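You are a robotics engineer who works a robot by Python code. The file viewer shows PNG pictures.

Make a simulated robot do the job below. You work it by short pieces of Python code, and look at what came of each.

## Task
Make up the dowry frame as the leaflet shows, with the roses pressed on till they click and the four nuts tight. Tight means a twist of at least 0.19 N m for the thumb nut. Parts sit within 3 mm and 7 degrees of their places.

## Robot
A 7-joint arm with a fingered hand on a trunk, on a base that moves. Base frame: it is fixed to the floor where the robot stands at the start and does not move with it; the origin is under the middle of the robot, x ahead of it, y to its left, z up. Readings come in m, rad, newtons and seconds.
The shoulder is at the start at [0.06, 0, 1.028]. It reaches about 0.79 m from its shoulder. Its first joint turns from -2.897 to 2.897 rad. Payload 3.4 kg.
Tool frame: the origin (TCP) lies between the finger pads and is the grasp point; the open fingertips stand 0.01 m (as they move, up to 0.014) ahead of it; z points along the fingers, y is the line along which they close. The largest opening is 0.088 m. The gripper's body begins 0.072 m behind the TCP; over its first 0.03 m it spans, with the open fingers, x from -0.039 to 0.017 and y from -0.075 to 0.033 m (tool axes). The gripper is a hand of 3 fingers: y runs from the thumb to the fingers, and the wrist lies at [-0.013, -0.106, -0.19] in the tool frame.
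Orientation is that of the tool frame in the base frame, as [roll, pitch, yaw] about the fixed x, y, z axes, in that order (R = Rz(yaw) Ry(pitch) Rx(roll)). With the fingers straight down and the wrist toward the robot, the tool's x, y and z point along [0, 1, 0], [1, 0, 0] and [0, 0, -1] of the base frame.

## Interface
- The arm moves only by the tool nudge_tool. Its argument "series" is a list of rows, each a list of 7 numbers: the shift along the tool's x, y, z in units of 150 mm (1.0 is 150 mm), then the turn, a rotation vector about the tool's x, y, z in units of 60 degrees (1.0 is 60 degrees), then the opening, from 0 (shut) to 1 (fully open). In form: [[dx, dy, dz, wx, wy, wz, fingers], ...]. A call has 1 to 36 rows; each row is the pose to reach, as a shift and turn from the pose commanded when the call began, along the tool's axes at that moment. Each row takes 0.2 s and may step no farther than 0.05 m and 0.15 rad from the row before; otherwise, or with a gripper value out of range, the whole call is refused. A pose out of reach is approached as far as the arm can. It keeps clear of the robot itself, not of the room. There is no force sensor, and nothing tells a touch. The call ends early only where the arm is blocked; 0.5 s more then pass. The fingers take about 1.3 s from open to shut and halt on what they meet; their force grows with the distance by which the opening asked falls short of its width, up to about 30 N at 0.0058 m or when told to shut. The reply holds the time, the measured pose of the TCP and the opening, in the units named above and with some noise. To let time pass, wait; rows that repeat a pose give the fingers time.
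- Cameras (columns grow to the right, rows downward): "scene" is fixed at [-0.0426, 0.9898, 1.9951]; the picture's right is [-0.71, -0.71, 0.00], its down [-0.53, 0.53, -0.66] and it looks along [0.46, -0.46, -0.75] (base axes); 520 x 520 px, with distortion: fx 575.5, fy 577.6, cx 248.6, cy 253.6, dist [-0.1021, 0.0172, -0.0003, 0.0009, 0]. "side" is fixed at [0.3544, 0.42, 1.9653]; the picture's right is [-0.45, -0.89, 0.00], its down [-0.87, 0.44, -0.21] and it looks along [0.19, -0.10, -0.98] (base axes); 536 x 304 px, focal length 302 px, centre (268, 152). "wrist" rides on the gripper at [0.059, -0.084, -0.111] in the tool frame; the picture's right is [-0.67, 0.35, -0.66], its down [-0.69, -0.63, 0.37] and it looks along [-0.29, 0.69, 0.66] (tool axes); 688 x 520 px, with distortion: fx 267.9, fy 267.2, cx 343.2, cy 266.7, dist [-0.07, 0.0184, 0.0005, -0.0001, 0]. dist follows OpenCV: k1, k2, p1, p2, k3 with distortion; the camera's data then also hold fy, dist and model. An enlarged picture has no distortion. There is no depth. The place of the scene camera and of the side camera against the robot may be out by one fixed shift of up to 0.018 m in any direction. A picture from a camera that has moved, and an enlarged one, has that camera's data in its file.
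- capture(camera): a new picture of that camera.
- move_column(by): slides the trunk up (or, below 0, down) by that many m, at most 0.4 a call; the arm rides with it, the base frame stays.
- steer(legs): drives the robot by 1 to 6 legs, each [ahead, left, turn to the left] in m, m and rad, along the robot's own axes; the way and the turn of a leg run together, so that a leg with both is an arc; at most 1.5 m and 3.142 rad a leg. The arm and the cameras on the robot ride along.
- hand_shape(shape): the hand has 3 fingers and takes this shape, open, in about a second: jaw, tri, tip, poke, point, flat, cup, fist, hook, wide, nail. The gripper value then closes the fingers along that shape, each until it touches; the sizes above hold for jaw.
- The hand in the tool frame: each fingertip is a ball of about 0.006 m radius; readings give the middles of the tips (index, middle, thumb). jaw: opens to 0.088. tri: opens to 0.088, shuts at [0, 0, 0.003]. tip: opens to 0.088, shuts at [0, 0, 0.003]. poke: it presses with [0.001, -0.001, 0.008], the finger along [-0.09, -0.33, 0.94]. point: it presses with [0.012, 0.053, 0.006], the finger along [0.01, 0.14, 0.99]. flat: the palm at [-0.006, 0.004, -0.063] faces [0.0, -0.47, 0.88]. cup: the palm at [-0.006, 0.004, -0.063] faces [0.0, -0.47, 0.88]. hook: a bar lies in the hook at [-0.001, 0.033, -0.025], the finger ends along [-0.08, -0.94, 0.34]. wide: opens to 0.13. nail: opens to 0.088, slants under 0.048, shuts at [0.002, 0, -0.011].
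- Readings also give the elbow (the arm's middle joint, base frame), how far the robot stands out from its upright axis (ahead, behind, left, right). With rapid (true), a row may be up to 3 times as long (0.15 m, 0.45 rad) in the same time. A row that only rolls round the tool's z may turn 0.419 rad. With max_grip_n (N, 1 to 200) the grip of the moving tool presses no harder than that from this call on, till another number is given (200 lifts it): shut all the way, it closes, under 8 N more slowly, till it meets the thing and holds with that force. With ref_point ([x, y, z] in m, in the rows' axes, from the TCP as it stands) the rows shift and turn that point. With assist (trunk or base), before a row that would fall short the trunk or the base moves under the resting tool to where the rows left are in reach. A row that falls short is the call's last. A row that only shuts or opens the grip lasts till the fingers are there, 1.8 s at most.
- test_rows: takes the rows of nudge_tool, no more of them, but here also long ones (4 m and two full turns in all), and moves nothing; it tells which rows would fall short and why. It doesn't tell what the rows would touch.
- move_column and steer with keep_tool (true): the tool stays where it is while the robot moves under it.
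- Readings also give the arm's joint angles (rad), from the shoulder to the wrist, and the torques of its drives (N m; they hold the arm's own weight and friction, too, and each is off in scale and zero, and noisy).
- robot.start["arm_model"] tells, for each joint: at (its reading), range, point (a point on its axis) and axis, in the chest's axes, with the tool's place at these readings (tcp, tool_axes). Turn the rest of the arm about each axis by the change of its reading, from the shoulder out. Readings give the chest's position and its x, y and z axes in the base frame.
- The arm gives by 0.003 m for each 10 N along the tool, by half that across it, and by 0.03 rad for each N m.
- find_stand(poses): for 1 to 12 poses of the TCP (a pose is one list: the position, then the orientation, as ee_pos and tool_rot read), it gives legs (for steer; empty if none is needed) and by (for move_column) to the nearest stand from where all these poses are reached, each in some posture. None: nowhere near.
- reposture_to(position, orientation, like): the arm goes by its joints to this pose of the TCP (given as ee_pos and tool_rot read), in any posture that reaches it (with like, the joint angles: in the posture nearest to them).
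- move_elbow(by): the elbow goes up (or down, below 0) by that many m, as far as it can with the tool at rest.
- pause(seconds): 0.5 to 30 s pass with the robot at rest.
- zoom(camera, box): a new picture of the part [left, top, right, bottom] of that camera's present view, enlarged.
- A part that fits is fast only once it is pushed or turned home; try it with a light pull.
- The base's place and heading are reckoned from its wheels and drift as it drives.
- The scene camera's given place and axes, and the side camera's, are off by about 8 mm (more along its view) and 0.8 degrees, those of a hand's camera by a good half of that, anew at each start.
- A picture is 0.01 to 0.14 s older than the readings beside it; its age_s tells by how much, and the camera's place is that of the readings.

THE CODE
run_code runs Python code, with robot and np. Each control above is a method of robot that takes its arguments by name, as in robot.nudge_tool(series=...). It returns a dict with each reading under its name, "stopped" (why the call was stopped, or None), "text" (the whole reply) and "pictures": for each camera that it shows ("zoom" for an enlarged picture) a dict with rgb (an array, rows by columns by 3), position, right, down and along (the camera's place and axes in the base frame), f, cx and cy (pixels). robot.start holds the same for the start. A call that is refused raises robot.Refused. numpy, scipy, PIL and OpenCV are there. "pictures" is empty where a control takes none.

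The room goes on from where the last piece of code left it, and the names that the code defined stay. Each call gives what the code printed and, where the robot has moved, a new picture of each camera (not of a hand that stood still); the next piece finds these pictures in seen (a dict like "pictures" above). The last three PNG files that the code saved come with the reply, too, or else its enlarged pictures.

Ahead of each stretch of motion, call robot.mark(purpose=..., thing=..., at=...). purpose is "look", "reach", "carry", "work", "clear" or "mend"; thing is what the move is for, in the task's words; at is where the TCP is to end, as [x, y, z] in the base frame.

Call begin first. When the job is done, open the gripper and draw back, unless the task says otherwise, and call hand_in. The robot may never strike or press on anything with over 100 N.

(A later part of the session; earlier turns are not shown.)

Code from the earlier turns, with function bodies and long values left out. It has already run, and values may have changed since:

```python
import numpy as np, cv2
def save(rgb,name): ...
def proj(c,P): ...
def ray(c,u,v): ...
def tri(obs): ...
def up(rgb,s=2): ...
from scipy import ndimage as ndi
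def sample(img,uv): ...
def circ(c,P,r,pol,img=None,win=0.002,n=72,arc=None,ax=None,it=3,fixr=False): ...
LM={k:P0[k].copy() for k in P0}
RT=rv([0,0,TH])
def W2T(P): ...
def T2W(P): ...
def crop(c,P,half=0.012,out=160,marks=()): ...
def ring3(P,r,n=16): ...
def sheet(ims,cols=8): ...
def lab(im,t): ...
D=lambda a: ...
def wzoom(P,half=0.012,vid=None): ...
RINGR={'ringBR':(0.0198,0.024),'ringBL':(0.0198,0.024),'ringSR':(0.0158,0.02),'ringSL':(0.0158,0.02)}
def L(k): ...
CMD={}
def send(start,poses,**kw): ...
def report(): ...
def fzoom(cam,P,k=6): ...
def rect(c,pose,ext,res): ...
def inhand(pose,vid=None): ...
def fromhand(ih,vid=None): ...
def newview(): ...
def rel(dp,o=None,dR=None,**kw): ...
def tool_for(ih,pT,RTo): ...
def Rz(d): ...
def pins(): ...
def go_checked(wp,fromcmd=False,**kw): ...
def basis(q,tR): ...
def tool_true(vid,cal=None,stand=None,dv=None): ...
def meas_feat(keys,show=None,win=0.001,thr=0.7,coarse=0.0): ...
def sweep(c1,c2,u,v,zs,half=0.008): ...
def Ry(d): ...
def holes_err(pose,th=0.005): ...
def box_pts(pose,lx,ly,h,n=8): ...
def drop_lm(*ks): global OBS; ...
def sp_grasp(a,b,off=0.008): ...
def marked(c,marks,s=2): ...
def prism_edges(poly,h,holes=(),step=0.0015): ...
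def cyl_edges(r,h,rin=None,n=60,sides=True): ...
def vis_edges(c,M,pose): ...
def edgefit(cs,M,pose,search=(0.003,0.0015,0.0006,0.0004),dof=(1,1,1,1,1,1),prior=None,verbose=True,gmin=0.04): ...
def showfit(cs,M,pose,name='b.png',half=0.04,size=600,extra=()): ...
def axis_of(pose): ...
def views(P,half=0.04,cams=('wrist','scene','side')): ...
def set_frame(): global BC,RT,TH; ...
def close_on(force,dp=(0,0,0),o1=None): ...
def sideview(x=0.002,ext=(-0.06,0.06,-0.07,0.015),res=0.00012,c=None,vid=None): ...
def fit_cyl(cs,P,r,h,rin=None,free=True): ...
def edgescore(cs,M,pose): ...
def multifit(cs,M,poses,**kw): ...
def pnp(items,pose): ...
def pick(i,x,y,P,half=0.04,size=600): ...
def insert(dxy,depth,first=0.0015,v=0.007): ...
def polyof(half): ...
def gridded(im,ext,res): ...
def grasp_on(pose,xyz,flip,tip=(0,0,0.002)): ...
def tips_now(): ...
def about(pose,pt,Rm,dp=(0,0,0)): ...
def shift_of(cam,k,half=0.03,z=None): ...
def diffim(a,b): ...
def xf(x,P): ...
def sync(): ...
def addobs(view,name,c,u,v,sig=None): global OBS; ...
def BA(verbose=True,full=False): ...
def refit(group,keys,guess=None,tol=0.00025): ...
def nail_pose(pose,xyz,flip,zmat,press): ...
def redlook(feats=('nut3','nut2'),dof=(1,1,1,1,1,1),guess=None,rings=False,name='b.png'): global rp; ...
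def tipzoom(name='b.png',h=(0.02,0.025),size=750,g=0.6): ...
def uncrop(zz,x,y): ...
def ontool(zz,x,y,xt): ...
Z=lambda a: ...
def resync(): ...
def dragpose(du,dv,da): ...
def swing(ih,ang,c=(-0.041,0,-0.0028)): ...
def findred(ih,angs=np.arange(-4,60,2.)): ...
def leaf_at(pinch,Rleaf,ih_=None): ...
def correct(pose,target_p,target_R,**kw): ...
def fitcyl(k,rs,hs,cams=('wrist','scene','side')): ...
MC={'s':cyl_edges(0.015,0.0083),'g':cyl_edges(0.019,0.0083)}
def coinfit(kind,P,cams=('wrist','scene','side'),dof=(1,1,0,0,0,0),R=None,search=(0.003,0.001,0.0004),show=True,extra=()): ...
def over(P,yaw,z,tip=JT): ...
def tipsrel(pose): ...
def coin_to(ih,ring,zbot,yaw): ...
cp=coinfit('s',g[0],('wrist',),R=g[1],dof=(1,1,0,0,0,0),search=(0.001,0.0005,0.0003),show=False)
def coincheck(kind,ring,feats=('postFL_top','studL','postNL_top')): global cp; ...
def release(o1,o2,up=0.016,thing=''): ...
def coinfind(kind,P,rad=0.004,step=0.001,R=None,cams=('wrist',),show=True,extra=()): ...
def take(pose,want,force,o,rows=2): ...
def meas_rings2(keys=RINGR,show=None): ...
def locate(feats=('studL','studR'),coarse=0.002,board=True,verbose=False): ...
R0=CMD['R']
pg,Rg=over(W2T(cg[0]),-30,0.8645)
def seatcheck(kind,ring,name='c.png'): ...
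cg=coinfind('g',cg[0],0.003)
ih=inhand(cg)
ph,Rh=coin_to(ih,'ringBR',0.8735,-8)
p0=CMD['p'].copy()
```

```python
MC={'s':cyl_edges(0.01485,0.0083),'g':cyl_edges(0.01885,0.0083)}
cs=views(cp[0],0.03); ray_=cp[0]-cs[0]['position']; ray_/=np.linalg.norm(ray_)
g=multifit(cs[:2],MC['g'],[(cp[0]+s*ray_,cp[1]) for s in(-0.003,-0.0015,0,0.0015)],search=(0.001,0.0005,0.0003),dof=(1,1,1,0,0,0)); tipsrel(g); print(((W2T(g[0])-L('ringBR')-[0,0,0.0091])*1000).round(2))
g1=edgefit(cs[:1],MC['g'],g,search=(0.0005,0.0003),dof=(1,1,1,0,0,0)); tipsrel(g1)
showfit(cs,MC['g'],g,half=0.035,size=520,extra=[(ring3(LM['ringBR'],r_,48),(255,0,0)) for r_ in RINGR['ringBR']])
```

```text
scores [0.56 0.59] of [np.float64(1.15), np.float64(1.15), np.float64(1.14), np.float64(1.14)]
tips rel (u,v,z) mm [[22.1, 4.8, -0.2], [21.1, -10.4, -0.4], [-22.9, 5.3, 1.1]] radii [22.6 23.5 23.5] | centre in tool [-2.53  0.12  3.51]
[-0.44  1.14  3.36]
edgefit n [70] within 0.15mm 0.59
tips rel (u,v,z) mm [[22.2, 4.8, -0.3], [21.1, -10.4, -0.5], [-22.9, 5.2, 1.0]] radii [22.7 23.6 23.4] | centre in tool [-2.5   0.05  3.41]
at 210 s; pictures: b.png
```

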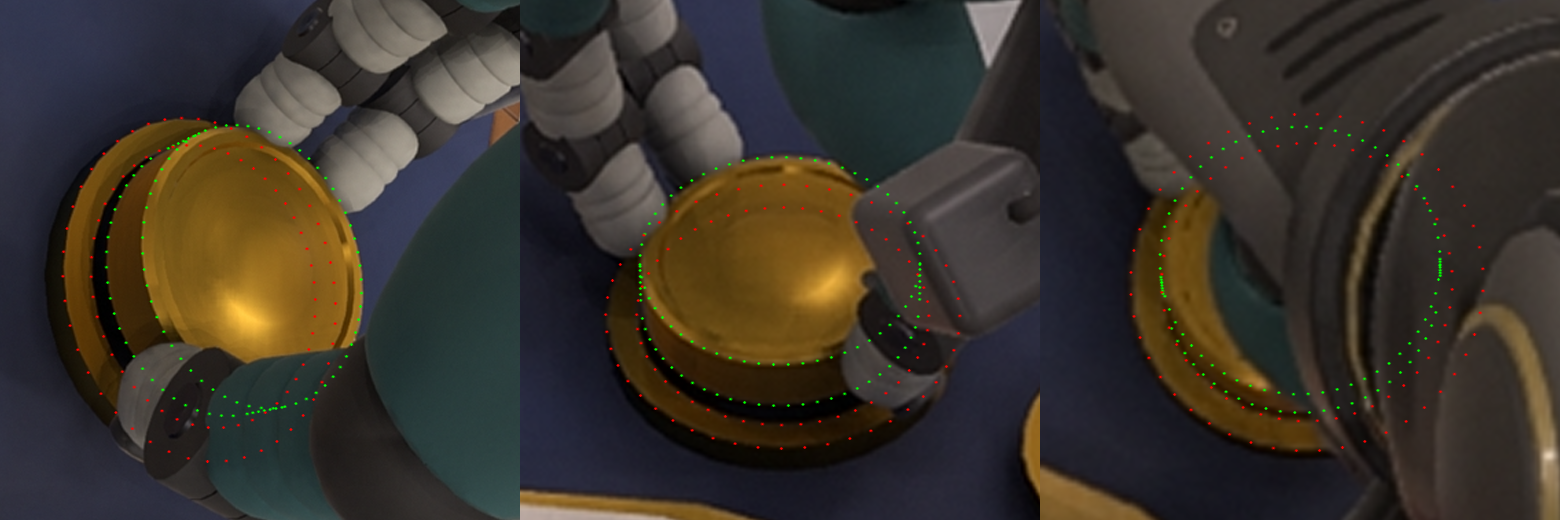

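```python
ih=inhand(g); insert((0.0005,-0.0013),0.0052,first=0.0015,v=0.003); d=coincheck('g','ringBR',('pinF_top','pinN_top'))
```

```text
t 211.4 tool [ 0.0361 -0.0835  0.8824] yaw -7.78 z [-0.005  0.002 -1.   ] | err mm [0.19 0.89 1.21] mrad [2.  4.7 3.8] gap 0.0328 q [ 1.12  0.48  0.66  1.92 -0.05  0.24 -0.42] tips [[0.0052, 0.0214, 0.0037], [-0.01, 0.0224, 0.0038], [-0.0004, -0.0233, 0.0025]]
coin [ 0.0355 -0.0859  0.8788] normal [ 0.002 -0.001  1.   ] score [0.59]
tips rel (u,v,z) mm [[22.5, 4.6, -0.3], [21.5, -10.6, -0.4], [-22.5, 5.1, 1.1]] radii [23.  23.9 23.1] | centre in tool [-2.43 -0.29  3.51]
bottom centre - ring top centre [-0.49  0.12 -1.27]
at 211 s; pictures: scene, wrist, side, a.png, b.png
```

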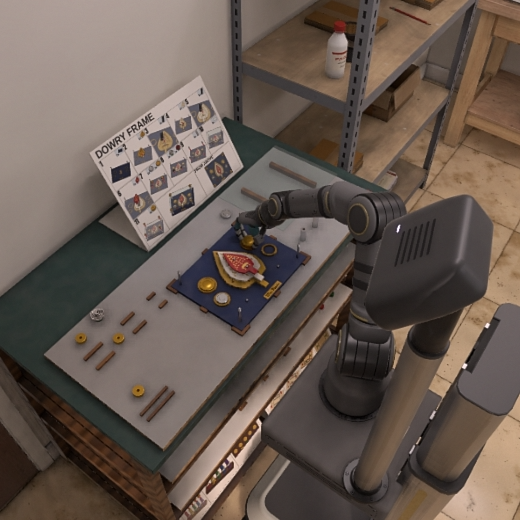

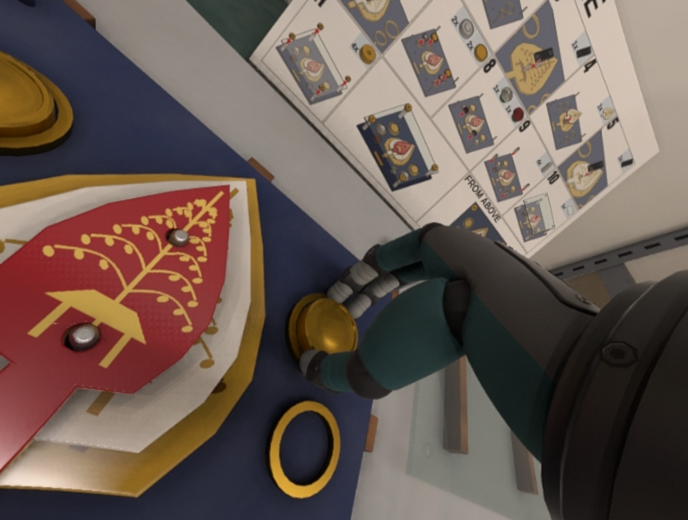

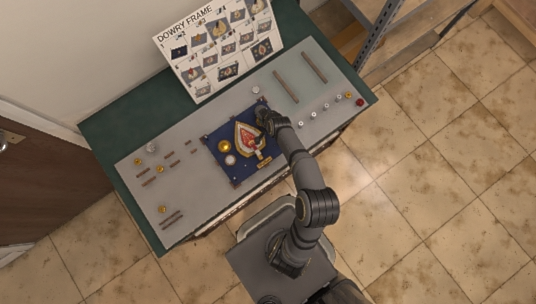

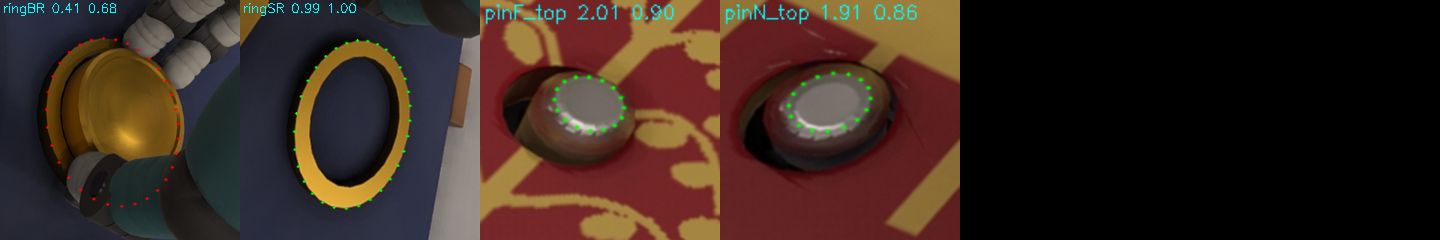

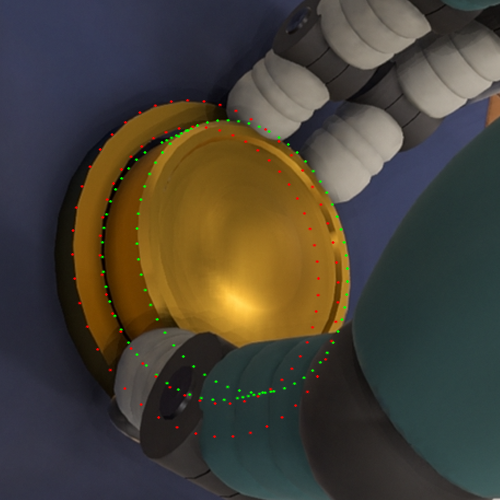

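```python
cp=(T2W([0.154,-0.1388,0.8651]),RT)
pg,Rg=over(W2T(cp[0]),-30,0.8645)
release(0.52,0.53,up=0.02,thing='gold coin')
robot.mark(purpose='reach',thing='silver coin',at=list(T2W(pg)))
go_checked([(np.r_[0.04,-0.085,0.94],D(-12),0.48),(np.r_[0.145,-0.13,0.94],D(-28),0.46),(pg+[0,0,0.035],Rg,0.46),(pg+[0,0,0.006],Rg,0.46)],fromcmd=True,v=0.035,quiet=True)
locate(('postFR_top','pinF_top')); cp=coinfind('s',cp[0]); tipsrel(cp); seatcheck('g','ringBR')
```

```text
t 215.5 tool [ 0.1549 -0.1365  0.8742] yaw -30.03 z [-0.002  0.004 -1.   ] | err mm [0.43 1.47 0.49] mrad [ 3.8  1.9 -0.6] gap 0.0408 q [ 0.54  0.82  0.17  1.26 -0.37  0.44  0.34] tips [[0.0047, 0.025, 0.0037], [-0.0095, 0.0267, 0.0027], [0.0001, -0.0266, 0.0018]]
scores [0.73] of [np.float64(0.73), np.float64(0.73), np.float64(0.56), np.float64(0.51), np.float64(0.44), np.float64(0.5)]
coin [ 0.1541 -0.1394  0.8651]
tips rel (u,v,z) mm [[24.8, -5.5, 5.3], [19.2, -18.7, 6.3], [-22.2, 16.3, 7.4]] radii [25.4 26.8 27.5] | centre in tool [-2.95  0.78  9.07]
at 216 s; pictures: scene, wrist, side, a.png, b.png, c.png
```

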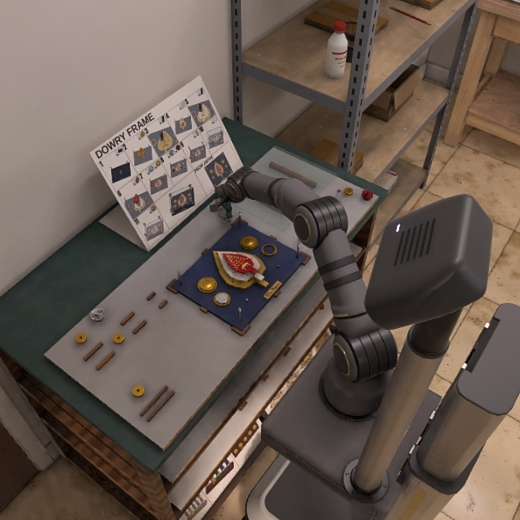

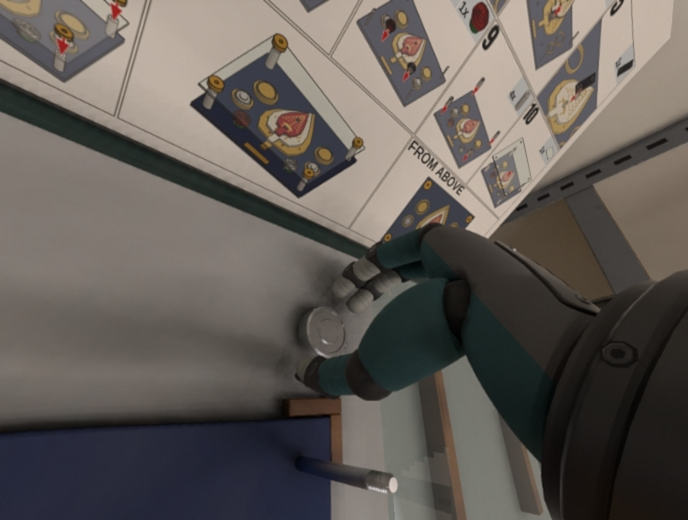

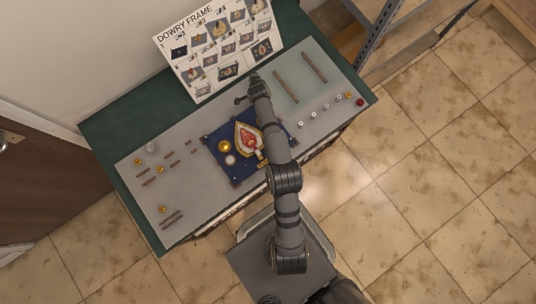

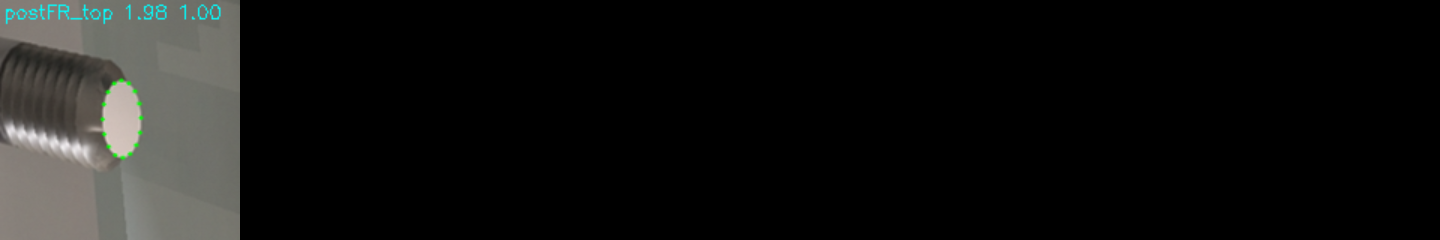

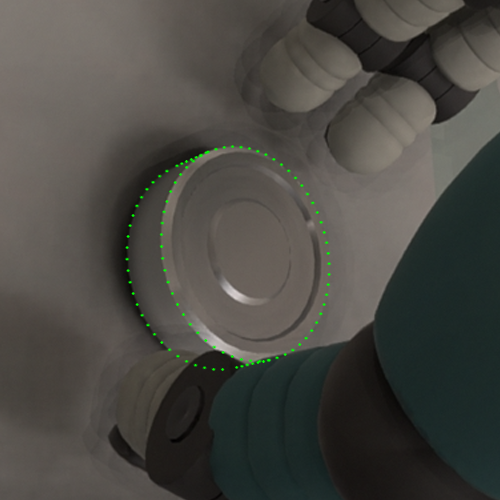

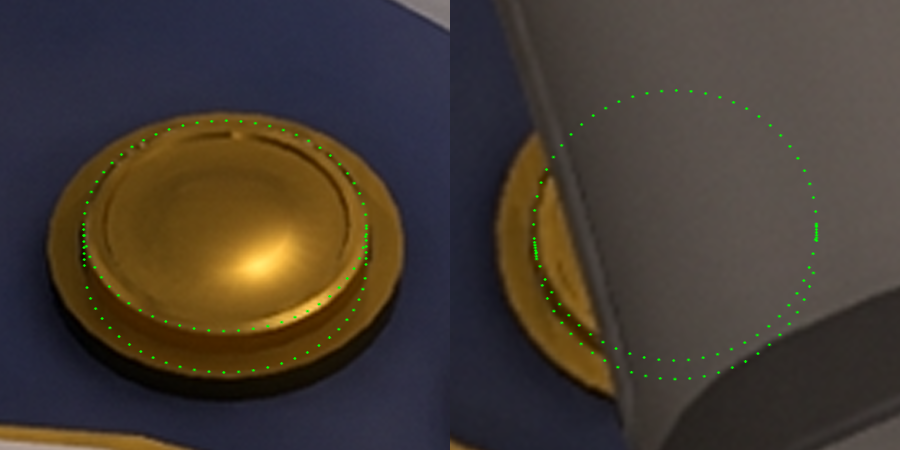

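```python
take(cp,(-0.0016,-0.0008,0.003),3,0.44); locate(('postFR_top',),board=False)
cp=coinfind('s',cp[0],0.003); tipsrel(cp); ih=inhand(cp)
ph,Rh=coin_to(ih,'ringSR',0.8735,-28)
robot.mark(purpose='carry',thing='silver coin',at=list(T2W(ph-[0,0,0.004])))
p0=CMD['p'].copy()
go_checked([(p0+[0,0,0.04],CMD['R'],None),(p0+[-0.004,0.003,0.075],CMD['R'],None),(np.r_[0.05,-0.105,0.942],Rh,None),(ph+[0.004,0,0.035],Rh,None),(ph,Rh,None)],fromcmd=True,v=0.035,quiet=True)
def coinjoint(kind,ring):
    global cp,ih
    g=fromhand(ih); cs=views(g[0],0.03); ray_=g[0]-cs[0]['position']; ray_/=np.linalg.norm(ray_)
    cp=multifit(cs[:2],MC[kind],[(g[0]+s*ray_,g[1]) for s in(-0.0015,0,0.0015)],search=(0.001,0.0005,0.0003),dof=(1,1,1,0,0,0),prior=[0.001]*3+[0.1]*3); tipsrel(cp); d=W2T(cp[0])-L(ring)-[0,0,0.0091]; print('offset',(d*1000).round(2)); ih=inhand(cp)
    showfit(cs,MC[kind],cp,half=0.035,size=520,extra=[(ring3(LM[ring],r_,48),(255,0,0)) for r_ in RINGR[ring]]); return d
locate(('pinF_top','pinN_top','studR','postNR_top')); d=coinjoint('s','ringSR')
```

```text
move [ 0.7 -1.9 -6.1]
t 217.6 tool [ 0.156  -0.1375  0.8692] yaw -29.98 z [-0.002  0.004 -1.   ] | err mm [0.86 2.33 1.59] mrad [3.7 2.3 0.3] gap 0.0226 q [ 0.55  0.83  0.17  1.26 -0.37  0.44  0.34] tips [[0.0053, 0.0135, 0.004], [-0.0089, 0.0173, 0.0028], [-0.0002, -0.0224, 0.0031]]
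scores [0.51] of [np.float64(0.42), np.float64(0.43), np.float64(0.51), np.float64(0.37), np.float64(0.38), np.float64(0.41)]
coin [ 0.1527 -0.1391  0.8651]
tips rel (u,v,z) mm [[17.7, -0.6, 0.1], [13.9, -14.8, 1.3], [-16.1, 12.6, 1.1]] radii [17.7 20.3 20.4] | centre in tool [-3.02 -2.15  4.14]
t 220.0 tool [-0.0164 -0.0945  0.8884] yaw -27.98 z [-0.006  0.003 -1.   ] | err mm [0.38 1.85 1.65] mrad [3.1 6.  0.4] gap 0.0216 q [ 0.84  0.22  0.3   2.15 -0.14  0.14  0.06] tips [[0.0053, 0.0135, 0.004], [-0.0104, 0.0158, 0.0034], [-0.0002, -0.0224, 0.0031]]
scores [0.59 0.29] of [np.float64(0.85), np.float64(0.86), np.float64(0.88)]
tips rel (u,v,z) mm [[17.6, 0.3, 0.4], [12.3, -14.7, 1.0], [-16.7, 12.2, 1.6]] radii [17.6 19.1 20.7] | centre in tool [-3.19 -1.93  4.52]
offset [0.44 1.62 3.8 ]
at 220 s; pictures: scene, wrist, side, a.png, b.png
```

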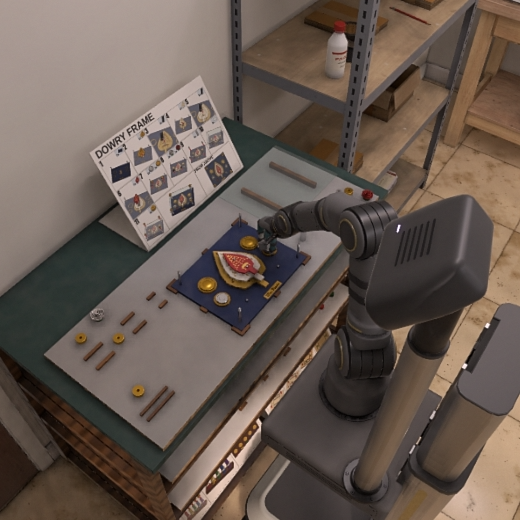

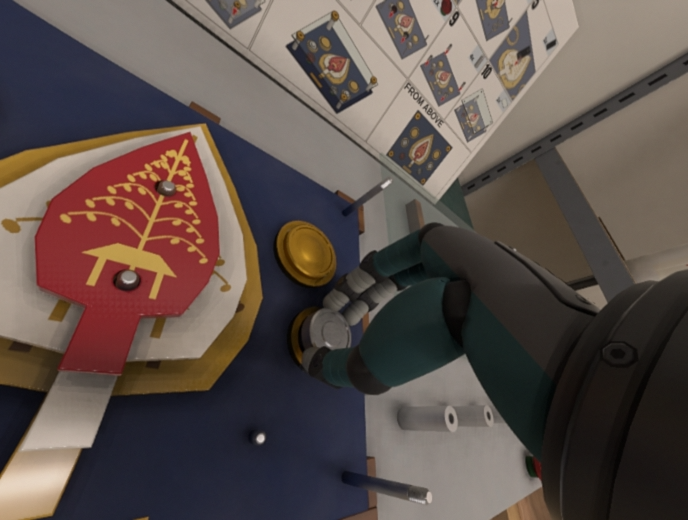

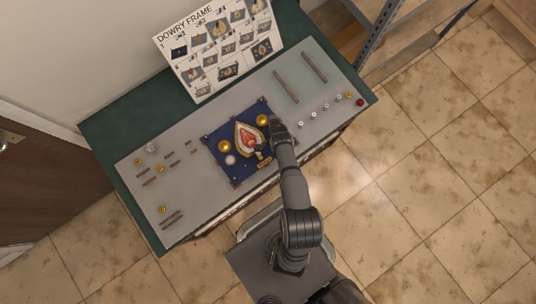

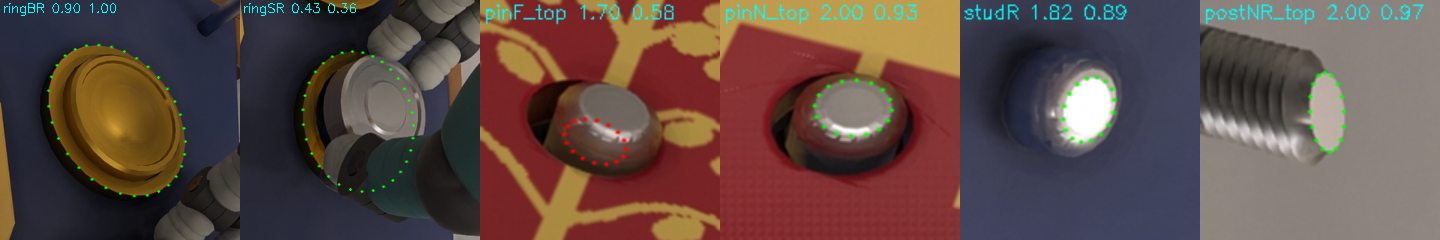

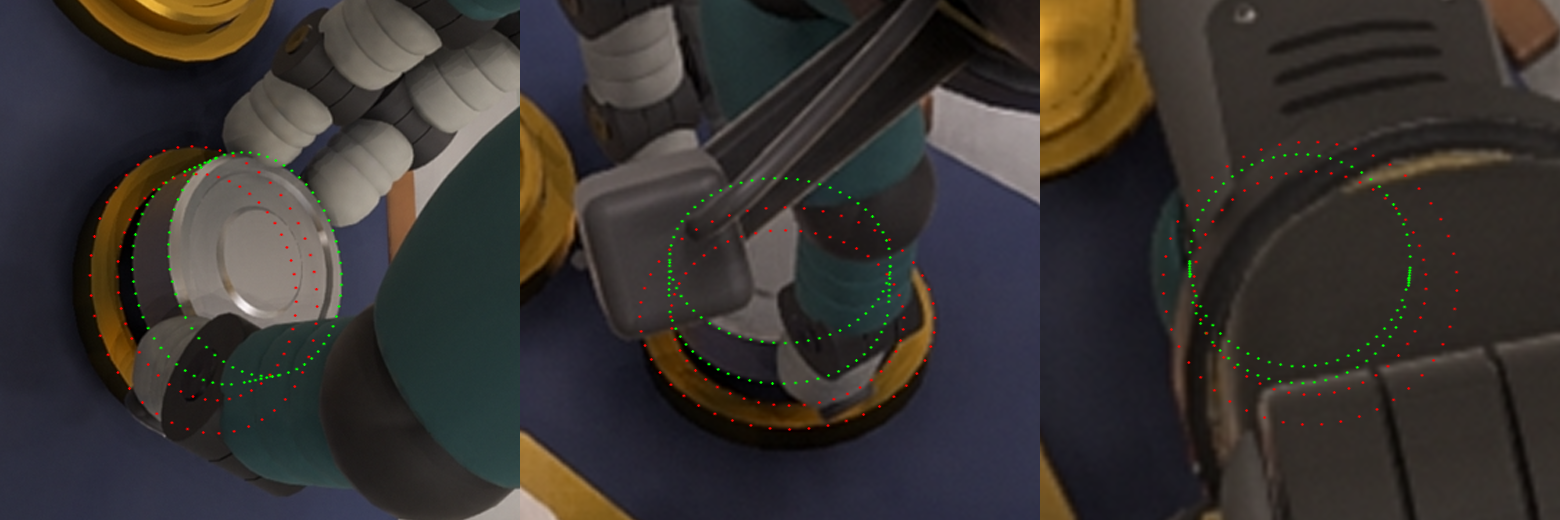

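```python
insert((-0.00045,-0.0017),0.006,first=0.0017,v=0.0035); locate(('pinN_top','studR','postNR_top')); d=coinjoint('s','ringSR')
ims=[]
for k in('roseR','roseS'):
    P=LM[k]-[0,0,0.008]
    for c in (wzoom(P,0.025),fzoom('scene',P),fzoom('side',P)):
        ims.append(lab(crop(c,P,0.03,420),k) if c is not None else np.zeros((420,420,3),np.uint8))
save(sheet(ims,3),'c.png')
```

```text
t 221.2 tool [-0.0169 -0.0969  0.8826] yaw -27.95 z [-0.006  0.003 -1.   ] | err mm [0.3  1.23 1.86] mrad [3.  6.1 0.8] gap 0.0216 q [ 0.83  0.24  0.29  2.15 -0.15  0.12  0.05] tips [[0.0053, 0.0135, 0.004], [-0.0104, 0.0158, 0.0034], [-0.0002, -0.0224, 0.0031]]
scores [0.56 0.24] of [np.float64(0.79), np.float64(0.79), np.float64(0.8)]
tips rel (u,v,z) mm [[17.5, 0.5, 0.9], [12.2, -14.4, 1.5], [-16.8, 12.5, 2.0]] radii [17.5 18.9 20.9] | centre in tool [-3.37 -1.68  4.97]
offset [ 0.04 -0.99 -2.45]
at 221 s; pictures: scene, wrist, side, a.png, b.png, c.png
```

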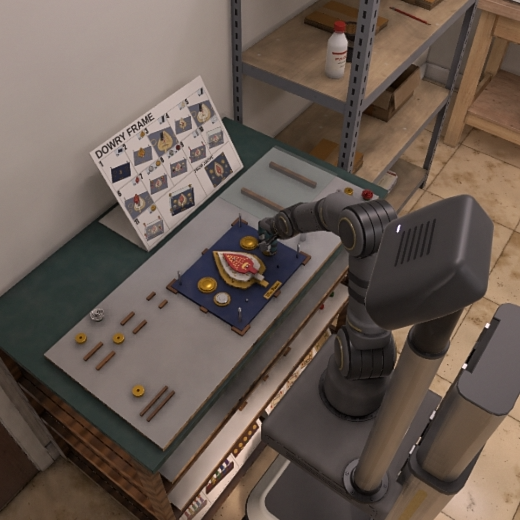

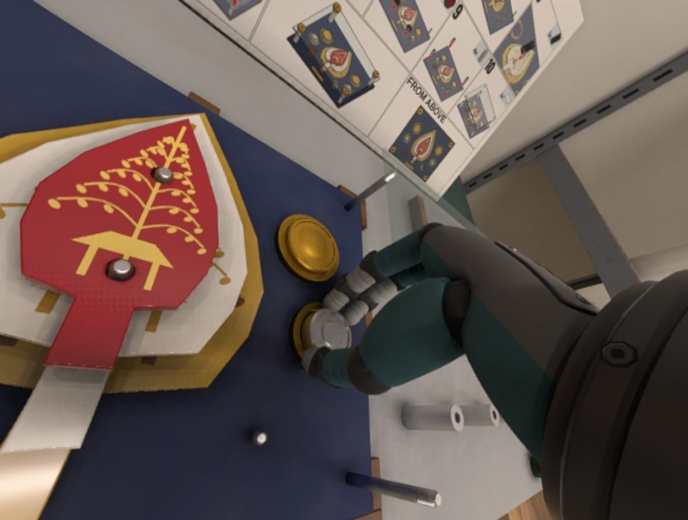

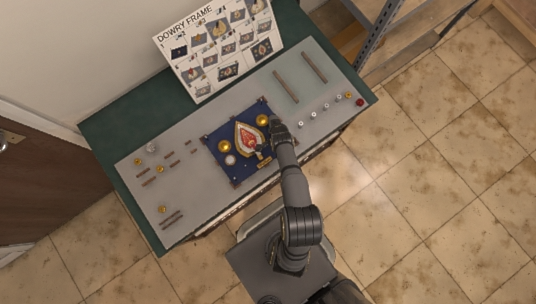

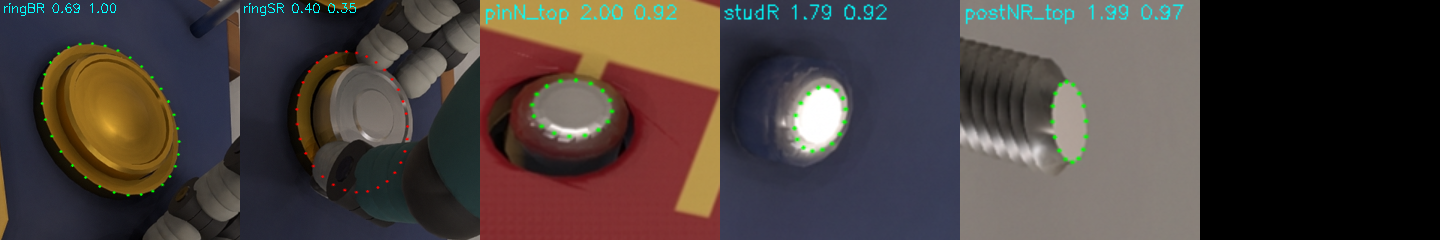

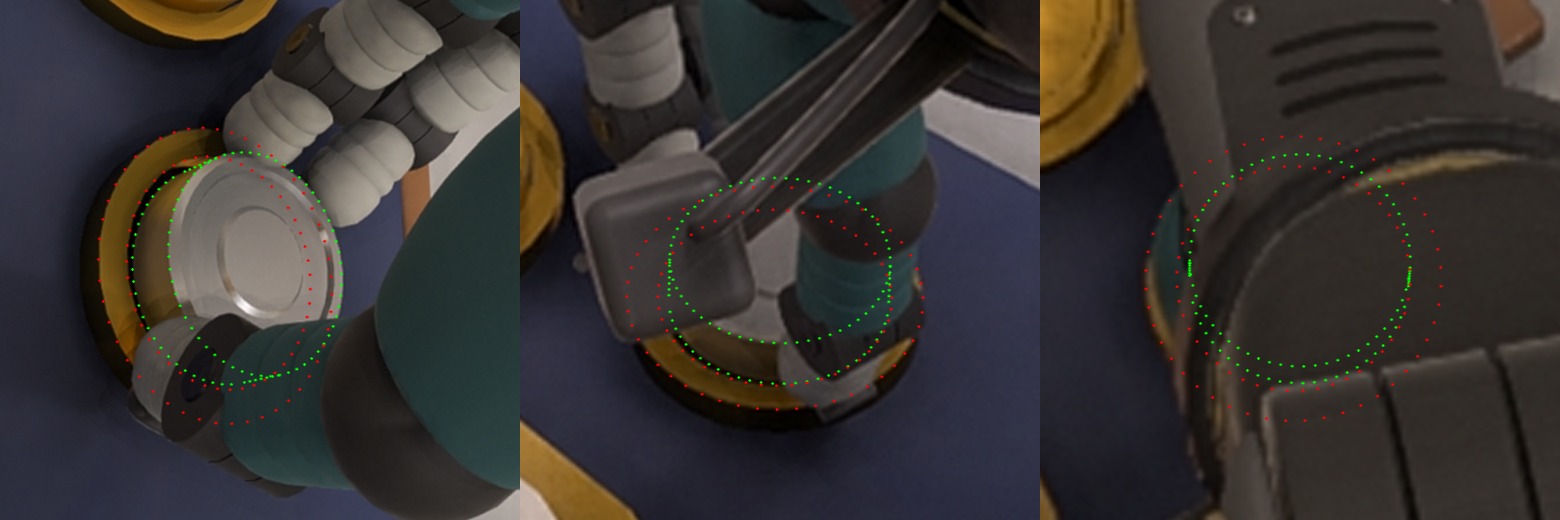

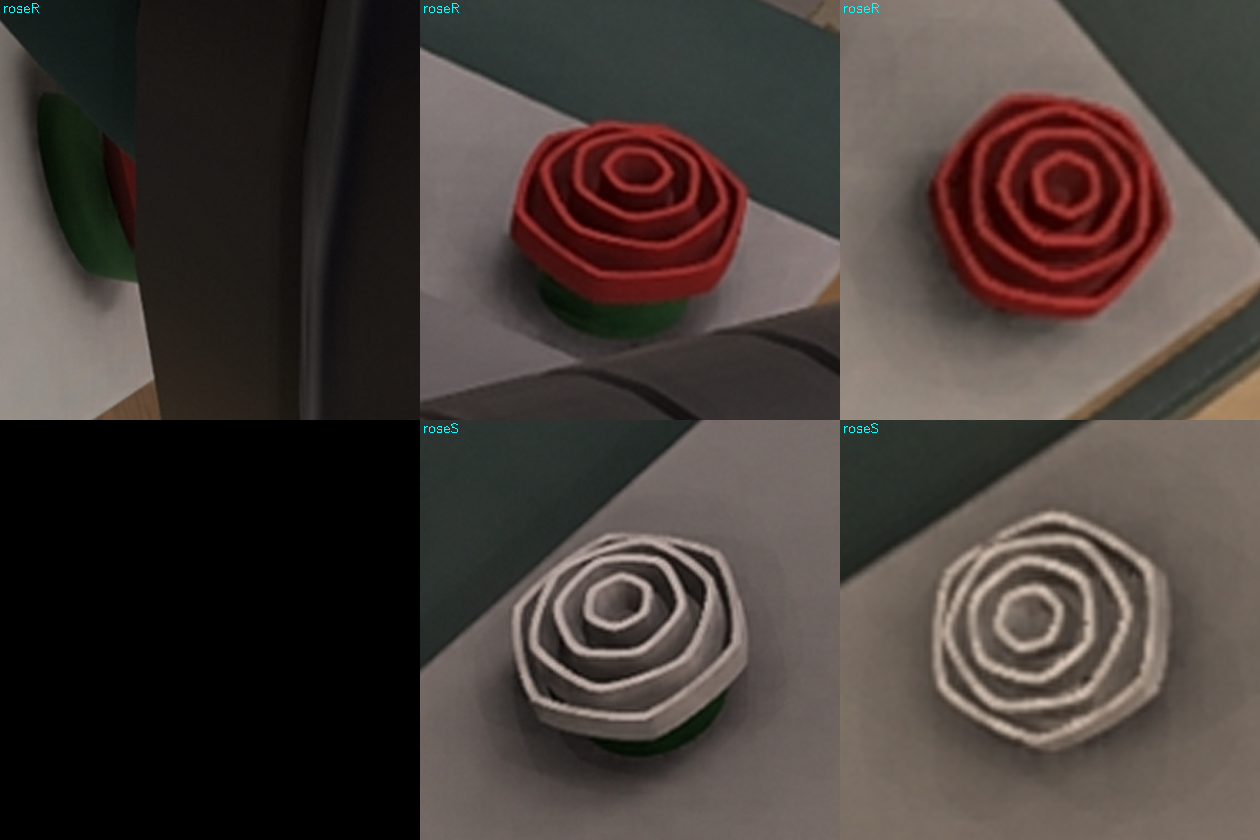

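```python
a=robot.zoom(camera='wrist',box=[360,90,490,190])['pictures']['zoom']['rgb']; b=robot.zoom(camera='wrist',box=[275,0,415,110])['pictures']['zoom']['rgb']
save(np.hstack([a,b]) if a.shape==b.shape else sheet([cv2.resize(a,(688,520)),cv2.resize(b,(688,520))],2),'a.png')
z=fzoom('scene',T2W([0.30,-0.13,0.94]),4); save(up(z['rgb'],2),'b.png')
```

```text
at 221 s; pictures: a.png, b.png
```

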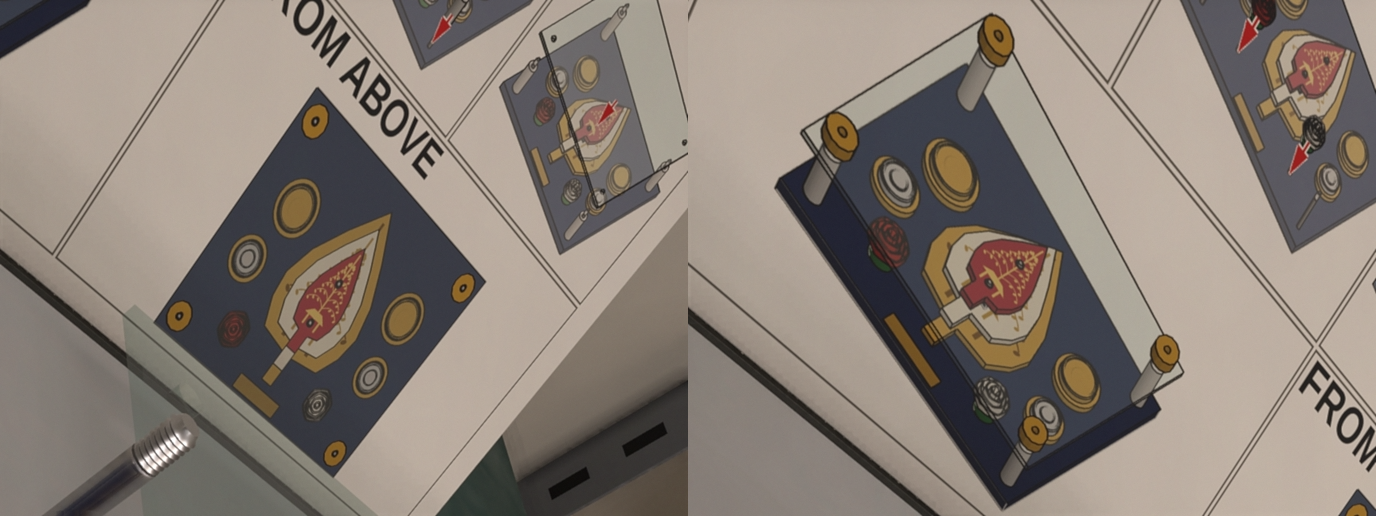

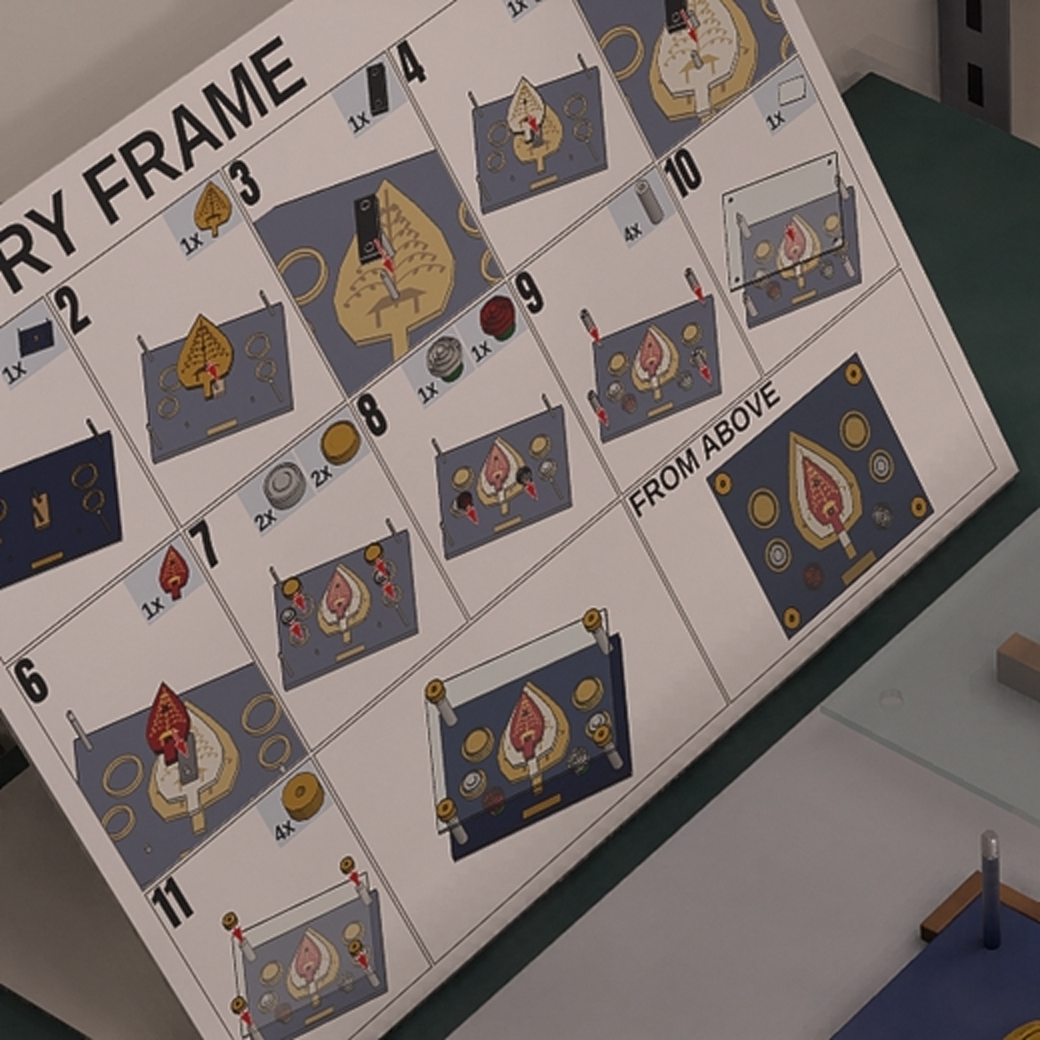

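```python
def hexcentre(k,r=0.0028):
    obs=[]
    for cam in('scene','side'):
        z=fzoom(cam,LM[k]); R_=z['rgb'][...,0].astype(float); g=ndi.gaussian_filter(R_,0.8); s=np.arange(-0.005,0.0051,0.0003)
        _,a,b=max((np.mean(np.clip(sample(g,proj(z,ring3(LM[k]+[a,b,0],0.004,24)))-sample(g,proj(z,ring3(LM[k]+[a,b,0],0.0024,24))),-40,40))+np.mean(np.clip(sample(g,proj(z,ring3(LM[k]+[a,b,0],0.004,24)))-sample(g,proj(z,ring3(LM[k]+[a,b,0],0.0056,24))),-40,40)),a,b) for a in s for b in s)
        p,rr,e,fr=circ(z,LM[k]+[a,b,0],0.0033,-1,R_,0.0008); obs.append((z,*proj(z,p)[0])); print(cam,round(rr*1000,2),fr)
    p,e=tri(obs); print(k,W2T(p).round(4),np.round(e,5)); return p
rR=hexcentre('roseR'); rS=hexcentre('roseS')
pg,Rg=over(W2T(rR),-66,0.8715)
release(0.42,0.45,up=0.02,thing='silver coin')
robot.mark(purpose='reach',thing='red rose',at=list(T2W(pg)))
go_checked([(np.r_[-0.022,-0.11,0.94],D(-32),0.5),(np.r_[-0.11,-0.38,0.935],D(-62),0.56),(pg+[0,0.002,0.04],Rg,0.56),(pg+[0,0,0.016],Rg,0.56)],fromcmd=True,v=0.042,quiet=True)
sh=[]; meas_feat(('nut4','t4','t3'),sh,win=0.0008,coarse=0.004); BA(False); report(); save(sheet(sh,4),'a.png'); seatcheck('s','ringSR')
cs=views(rR-[0,0,0.01],0.03); save(sheet([crop(c,rR-[0,0,0.01],0.03,520,[(rR,(0,255,255))]) for c in cs],3),'b.png')
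```

```text
scene 3.42 0.9305555555555556
side 3.23 0.9305555555555556
roseR [-0.1248 -0.4318  0.8789] [6.e-05 6.e-05]
scene 3.53 0.9583333333333334
side 3.41 0.875
roseS [0.1899 0.3108 0.879 ] [8.e-05 8.e-05]
t 225.9 tool [-0.1229 -0.4298  0.89  ] yaw -65.85 z [-0.002  0.008 -1.   ] | err mm [ 1.06  1.56 -0.68] mrad [8.  2.3 2.6] gap 0.0493 q [ 1.16  0.81  0.06  1.21 -0.11  0.48  0.1 ] tips [[0.0064, 0.03, 0.0046], [-0.0088, 0.0307, 0.003], [-0.0008, -0.0314, 0.0035]]
at 226 s; pictures: scene, wrist, side, a.png, c.png, b.png
```

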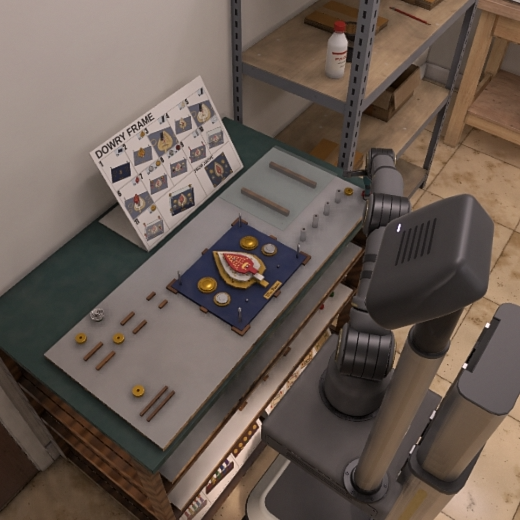

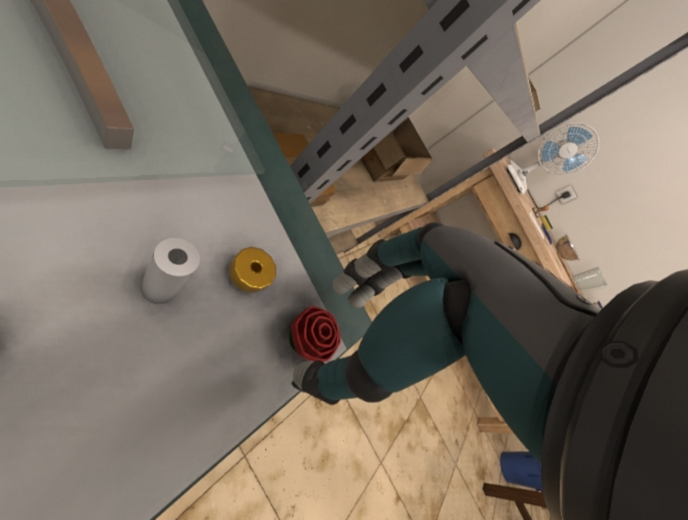

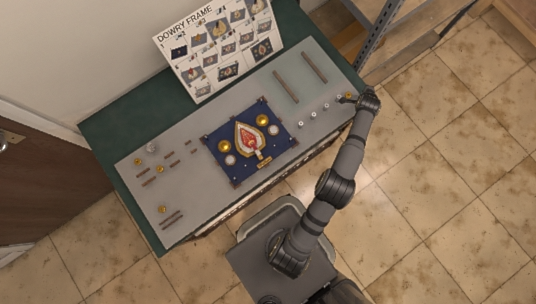

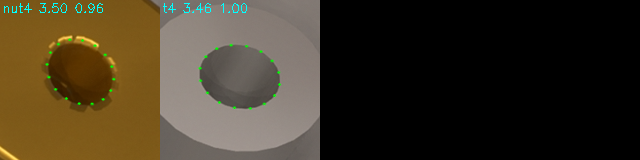

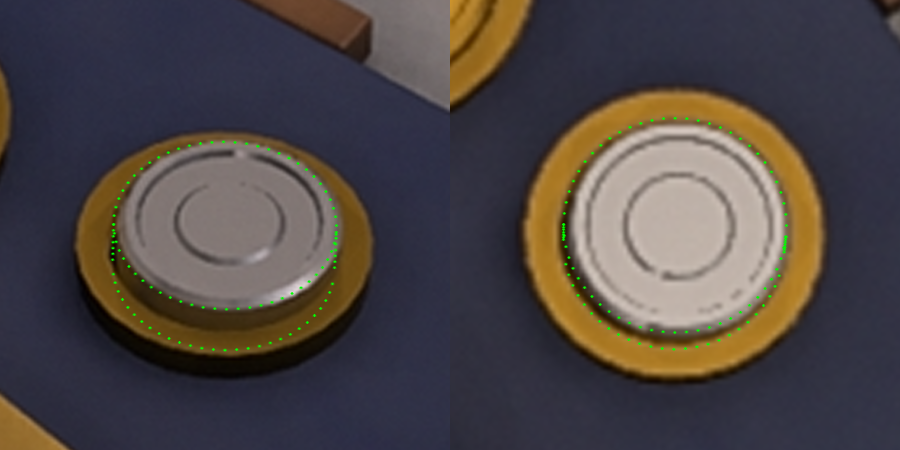

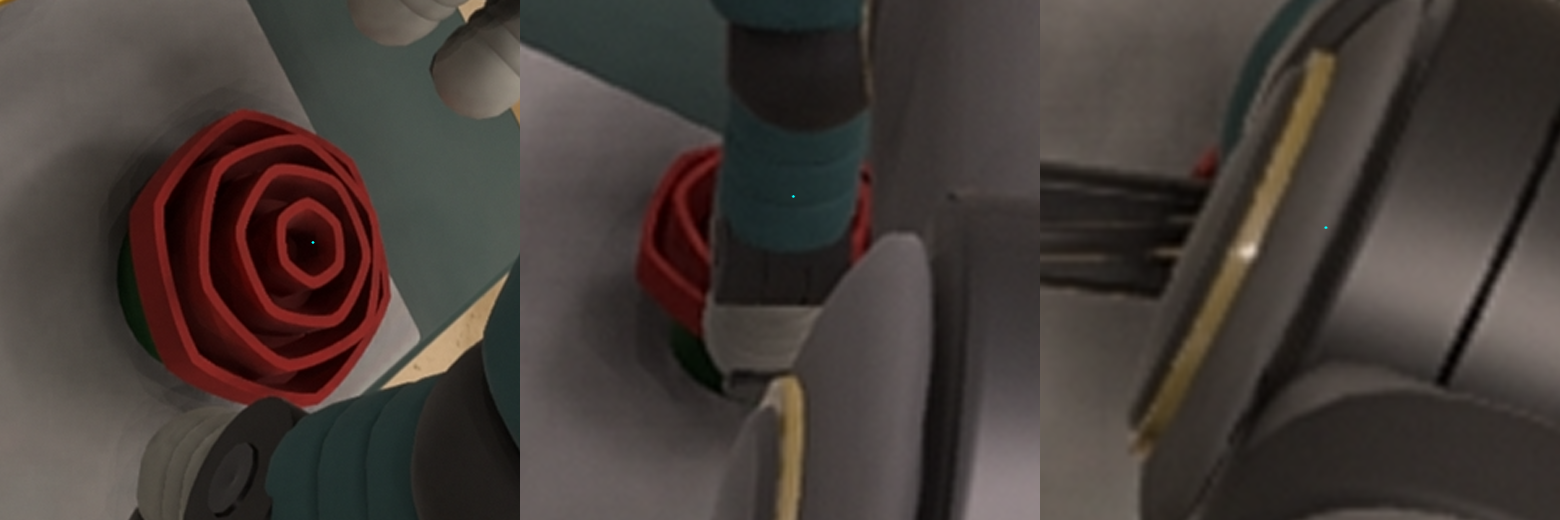

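```python
zz=(cs[0],rR-[0,0,0.01],0.03,520); zT=W2T(rR)[2]
def onT(c,uv,z):
    o,d=ray(c,*uv); o=W2T(o); d=RT.T@d; return o+d*(z-o[2])/d[2]
for name,pts in(('outer',[(245,110),(153,207),(190,360),(308,404),(391,297),(347,147)]),):
    for z in(0.870,0.871,0.872,0.873,0.874):
        Q=np.array([onT(cs[0],uncrop(zz,*p),z) for p in pts]); m=Q.mean(0); print(name,z,((m-W2T(rR))[:2]*1000).round(2),(np.linalg.norm(Q-m,axis=1)*1000).round(1),np.degrees(np.arctan2(*(Q-m)[:,1::-1].T)).round(0))
ims=[rect(cs[0],(T2W(np.r_[W2T(rR)[:2],z]),RT),(-0.022,0.022,-0.022,0.022),0.0001).copy() for z in(0.879,0.8765,0.874,0.8715)]
for im in ims:
    for r_ in(45,90,130,170): cv2.circle(im,(220,220),r_,(0,255,255),1)
save(np.clip(255*(sheet(ims,4)/255.)**0.7,0,255),'a.png')
save(np.clip(255*(crop(cs[0],rR-[0,0,0.012],0.022,900)/255.)**0.55,0,255),'b.png')
```

```text
outer 0.87 [-0.13 -1.95] [16.8 16.9 17.3 17.2 17.7 17.9] [ -19.   46.  104.  160. -137.  -72.]
outer 0.871 [ 0.06 -1.18] [16.7 16.8 17.1 17.1 17.6 17.8] [ -19.   46.  104.  160. -137.  -72.]
outer 0.872 [ 0.24 -0.42] [16.6 16.7 17.  17.  17.4 17.7] [ -19.   46.  104.  160. -137.  -72.]
outer 0.873 [0.43 0.35] [16.4 16.6 16.9 16.8 17.3 17.5] [ -19.   46.  104.  160. -137.  -72.]
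outer 0.874 [0.62 1.11] [16.3 16.4 16.7 16.7 17.2 17.4] [ -19.   46.  104.  160. -137.  -72.]
at 226 s; pictures: a.png, b.png
```

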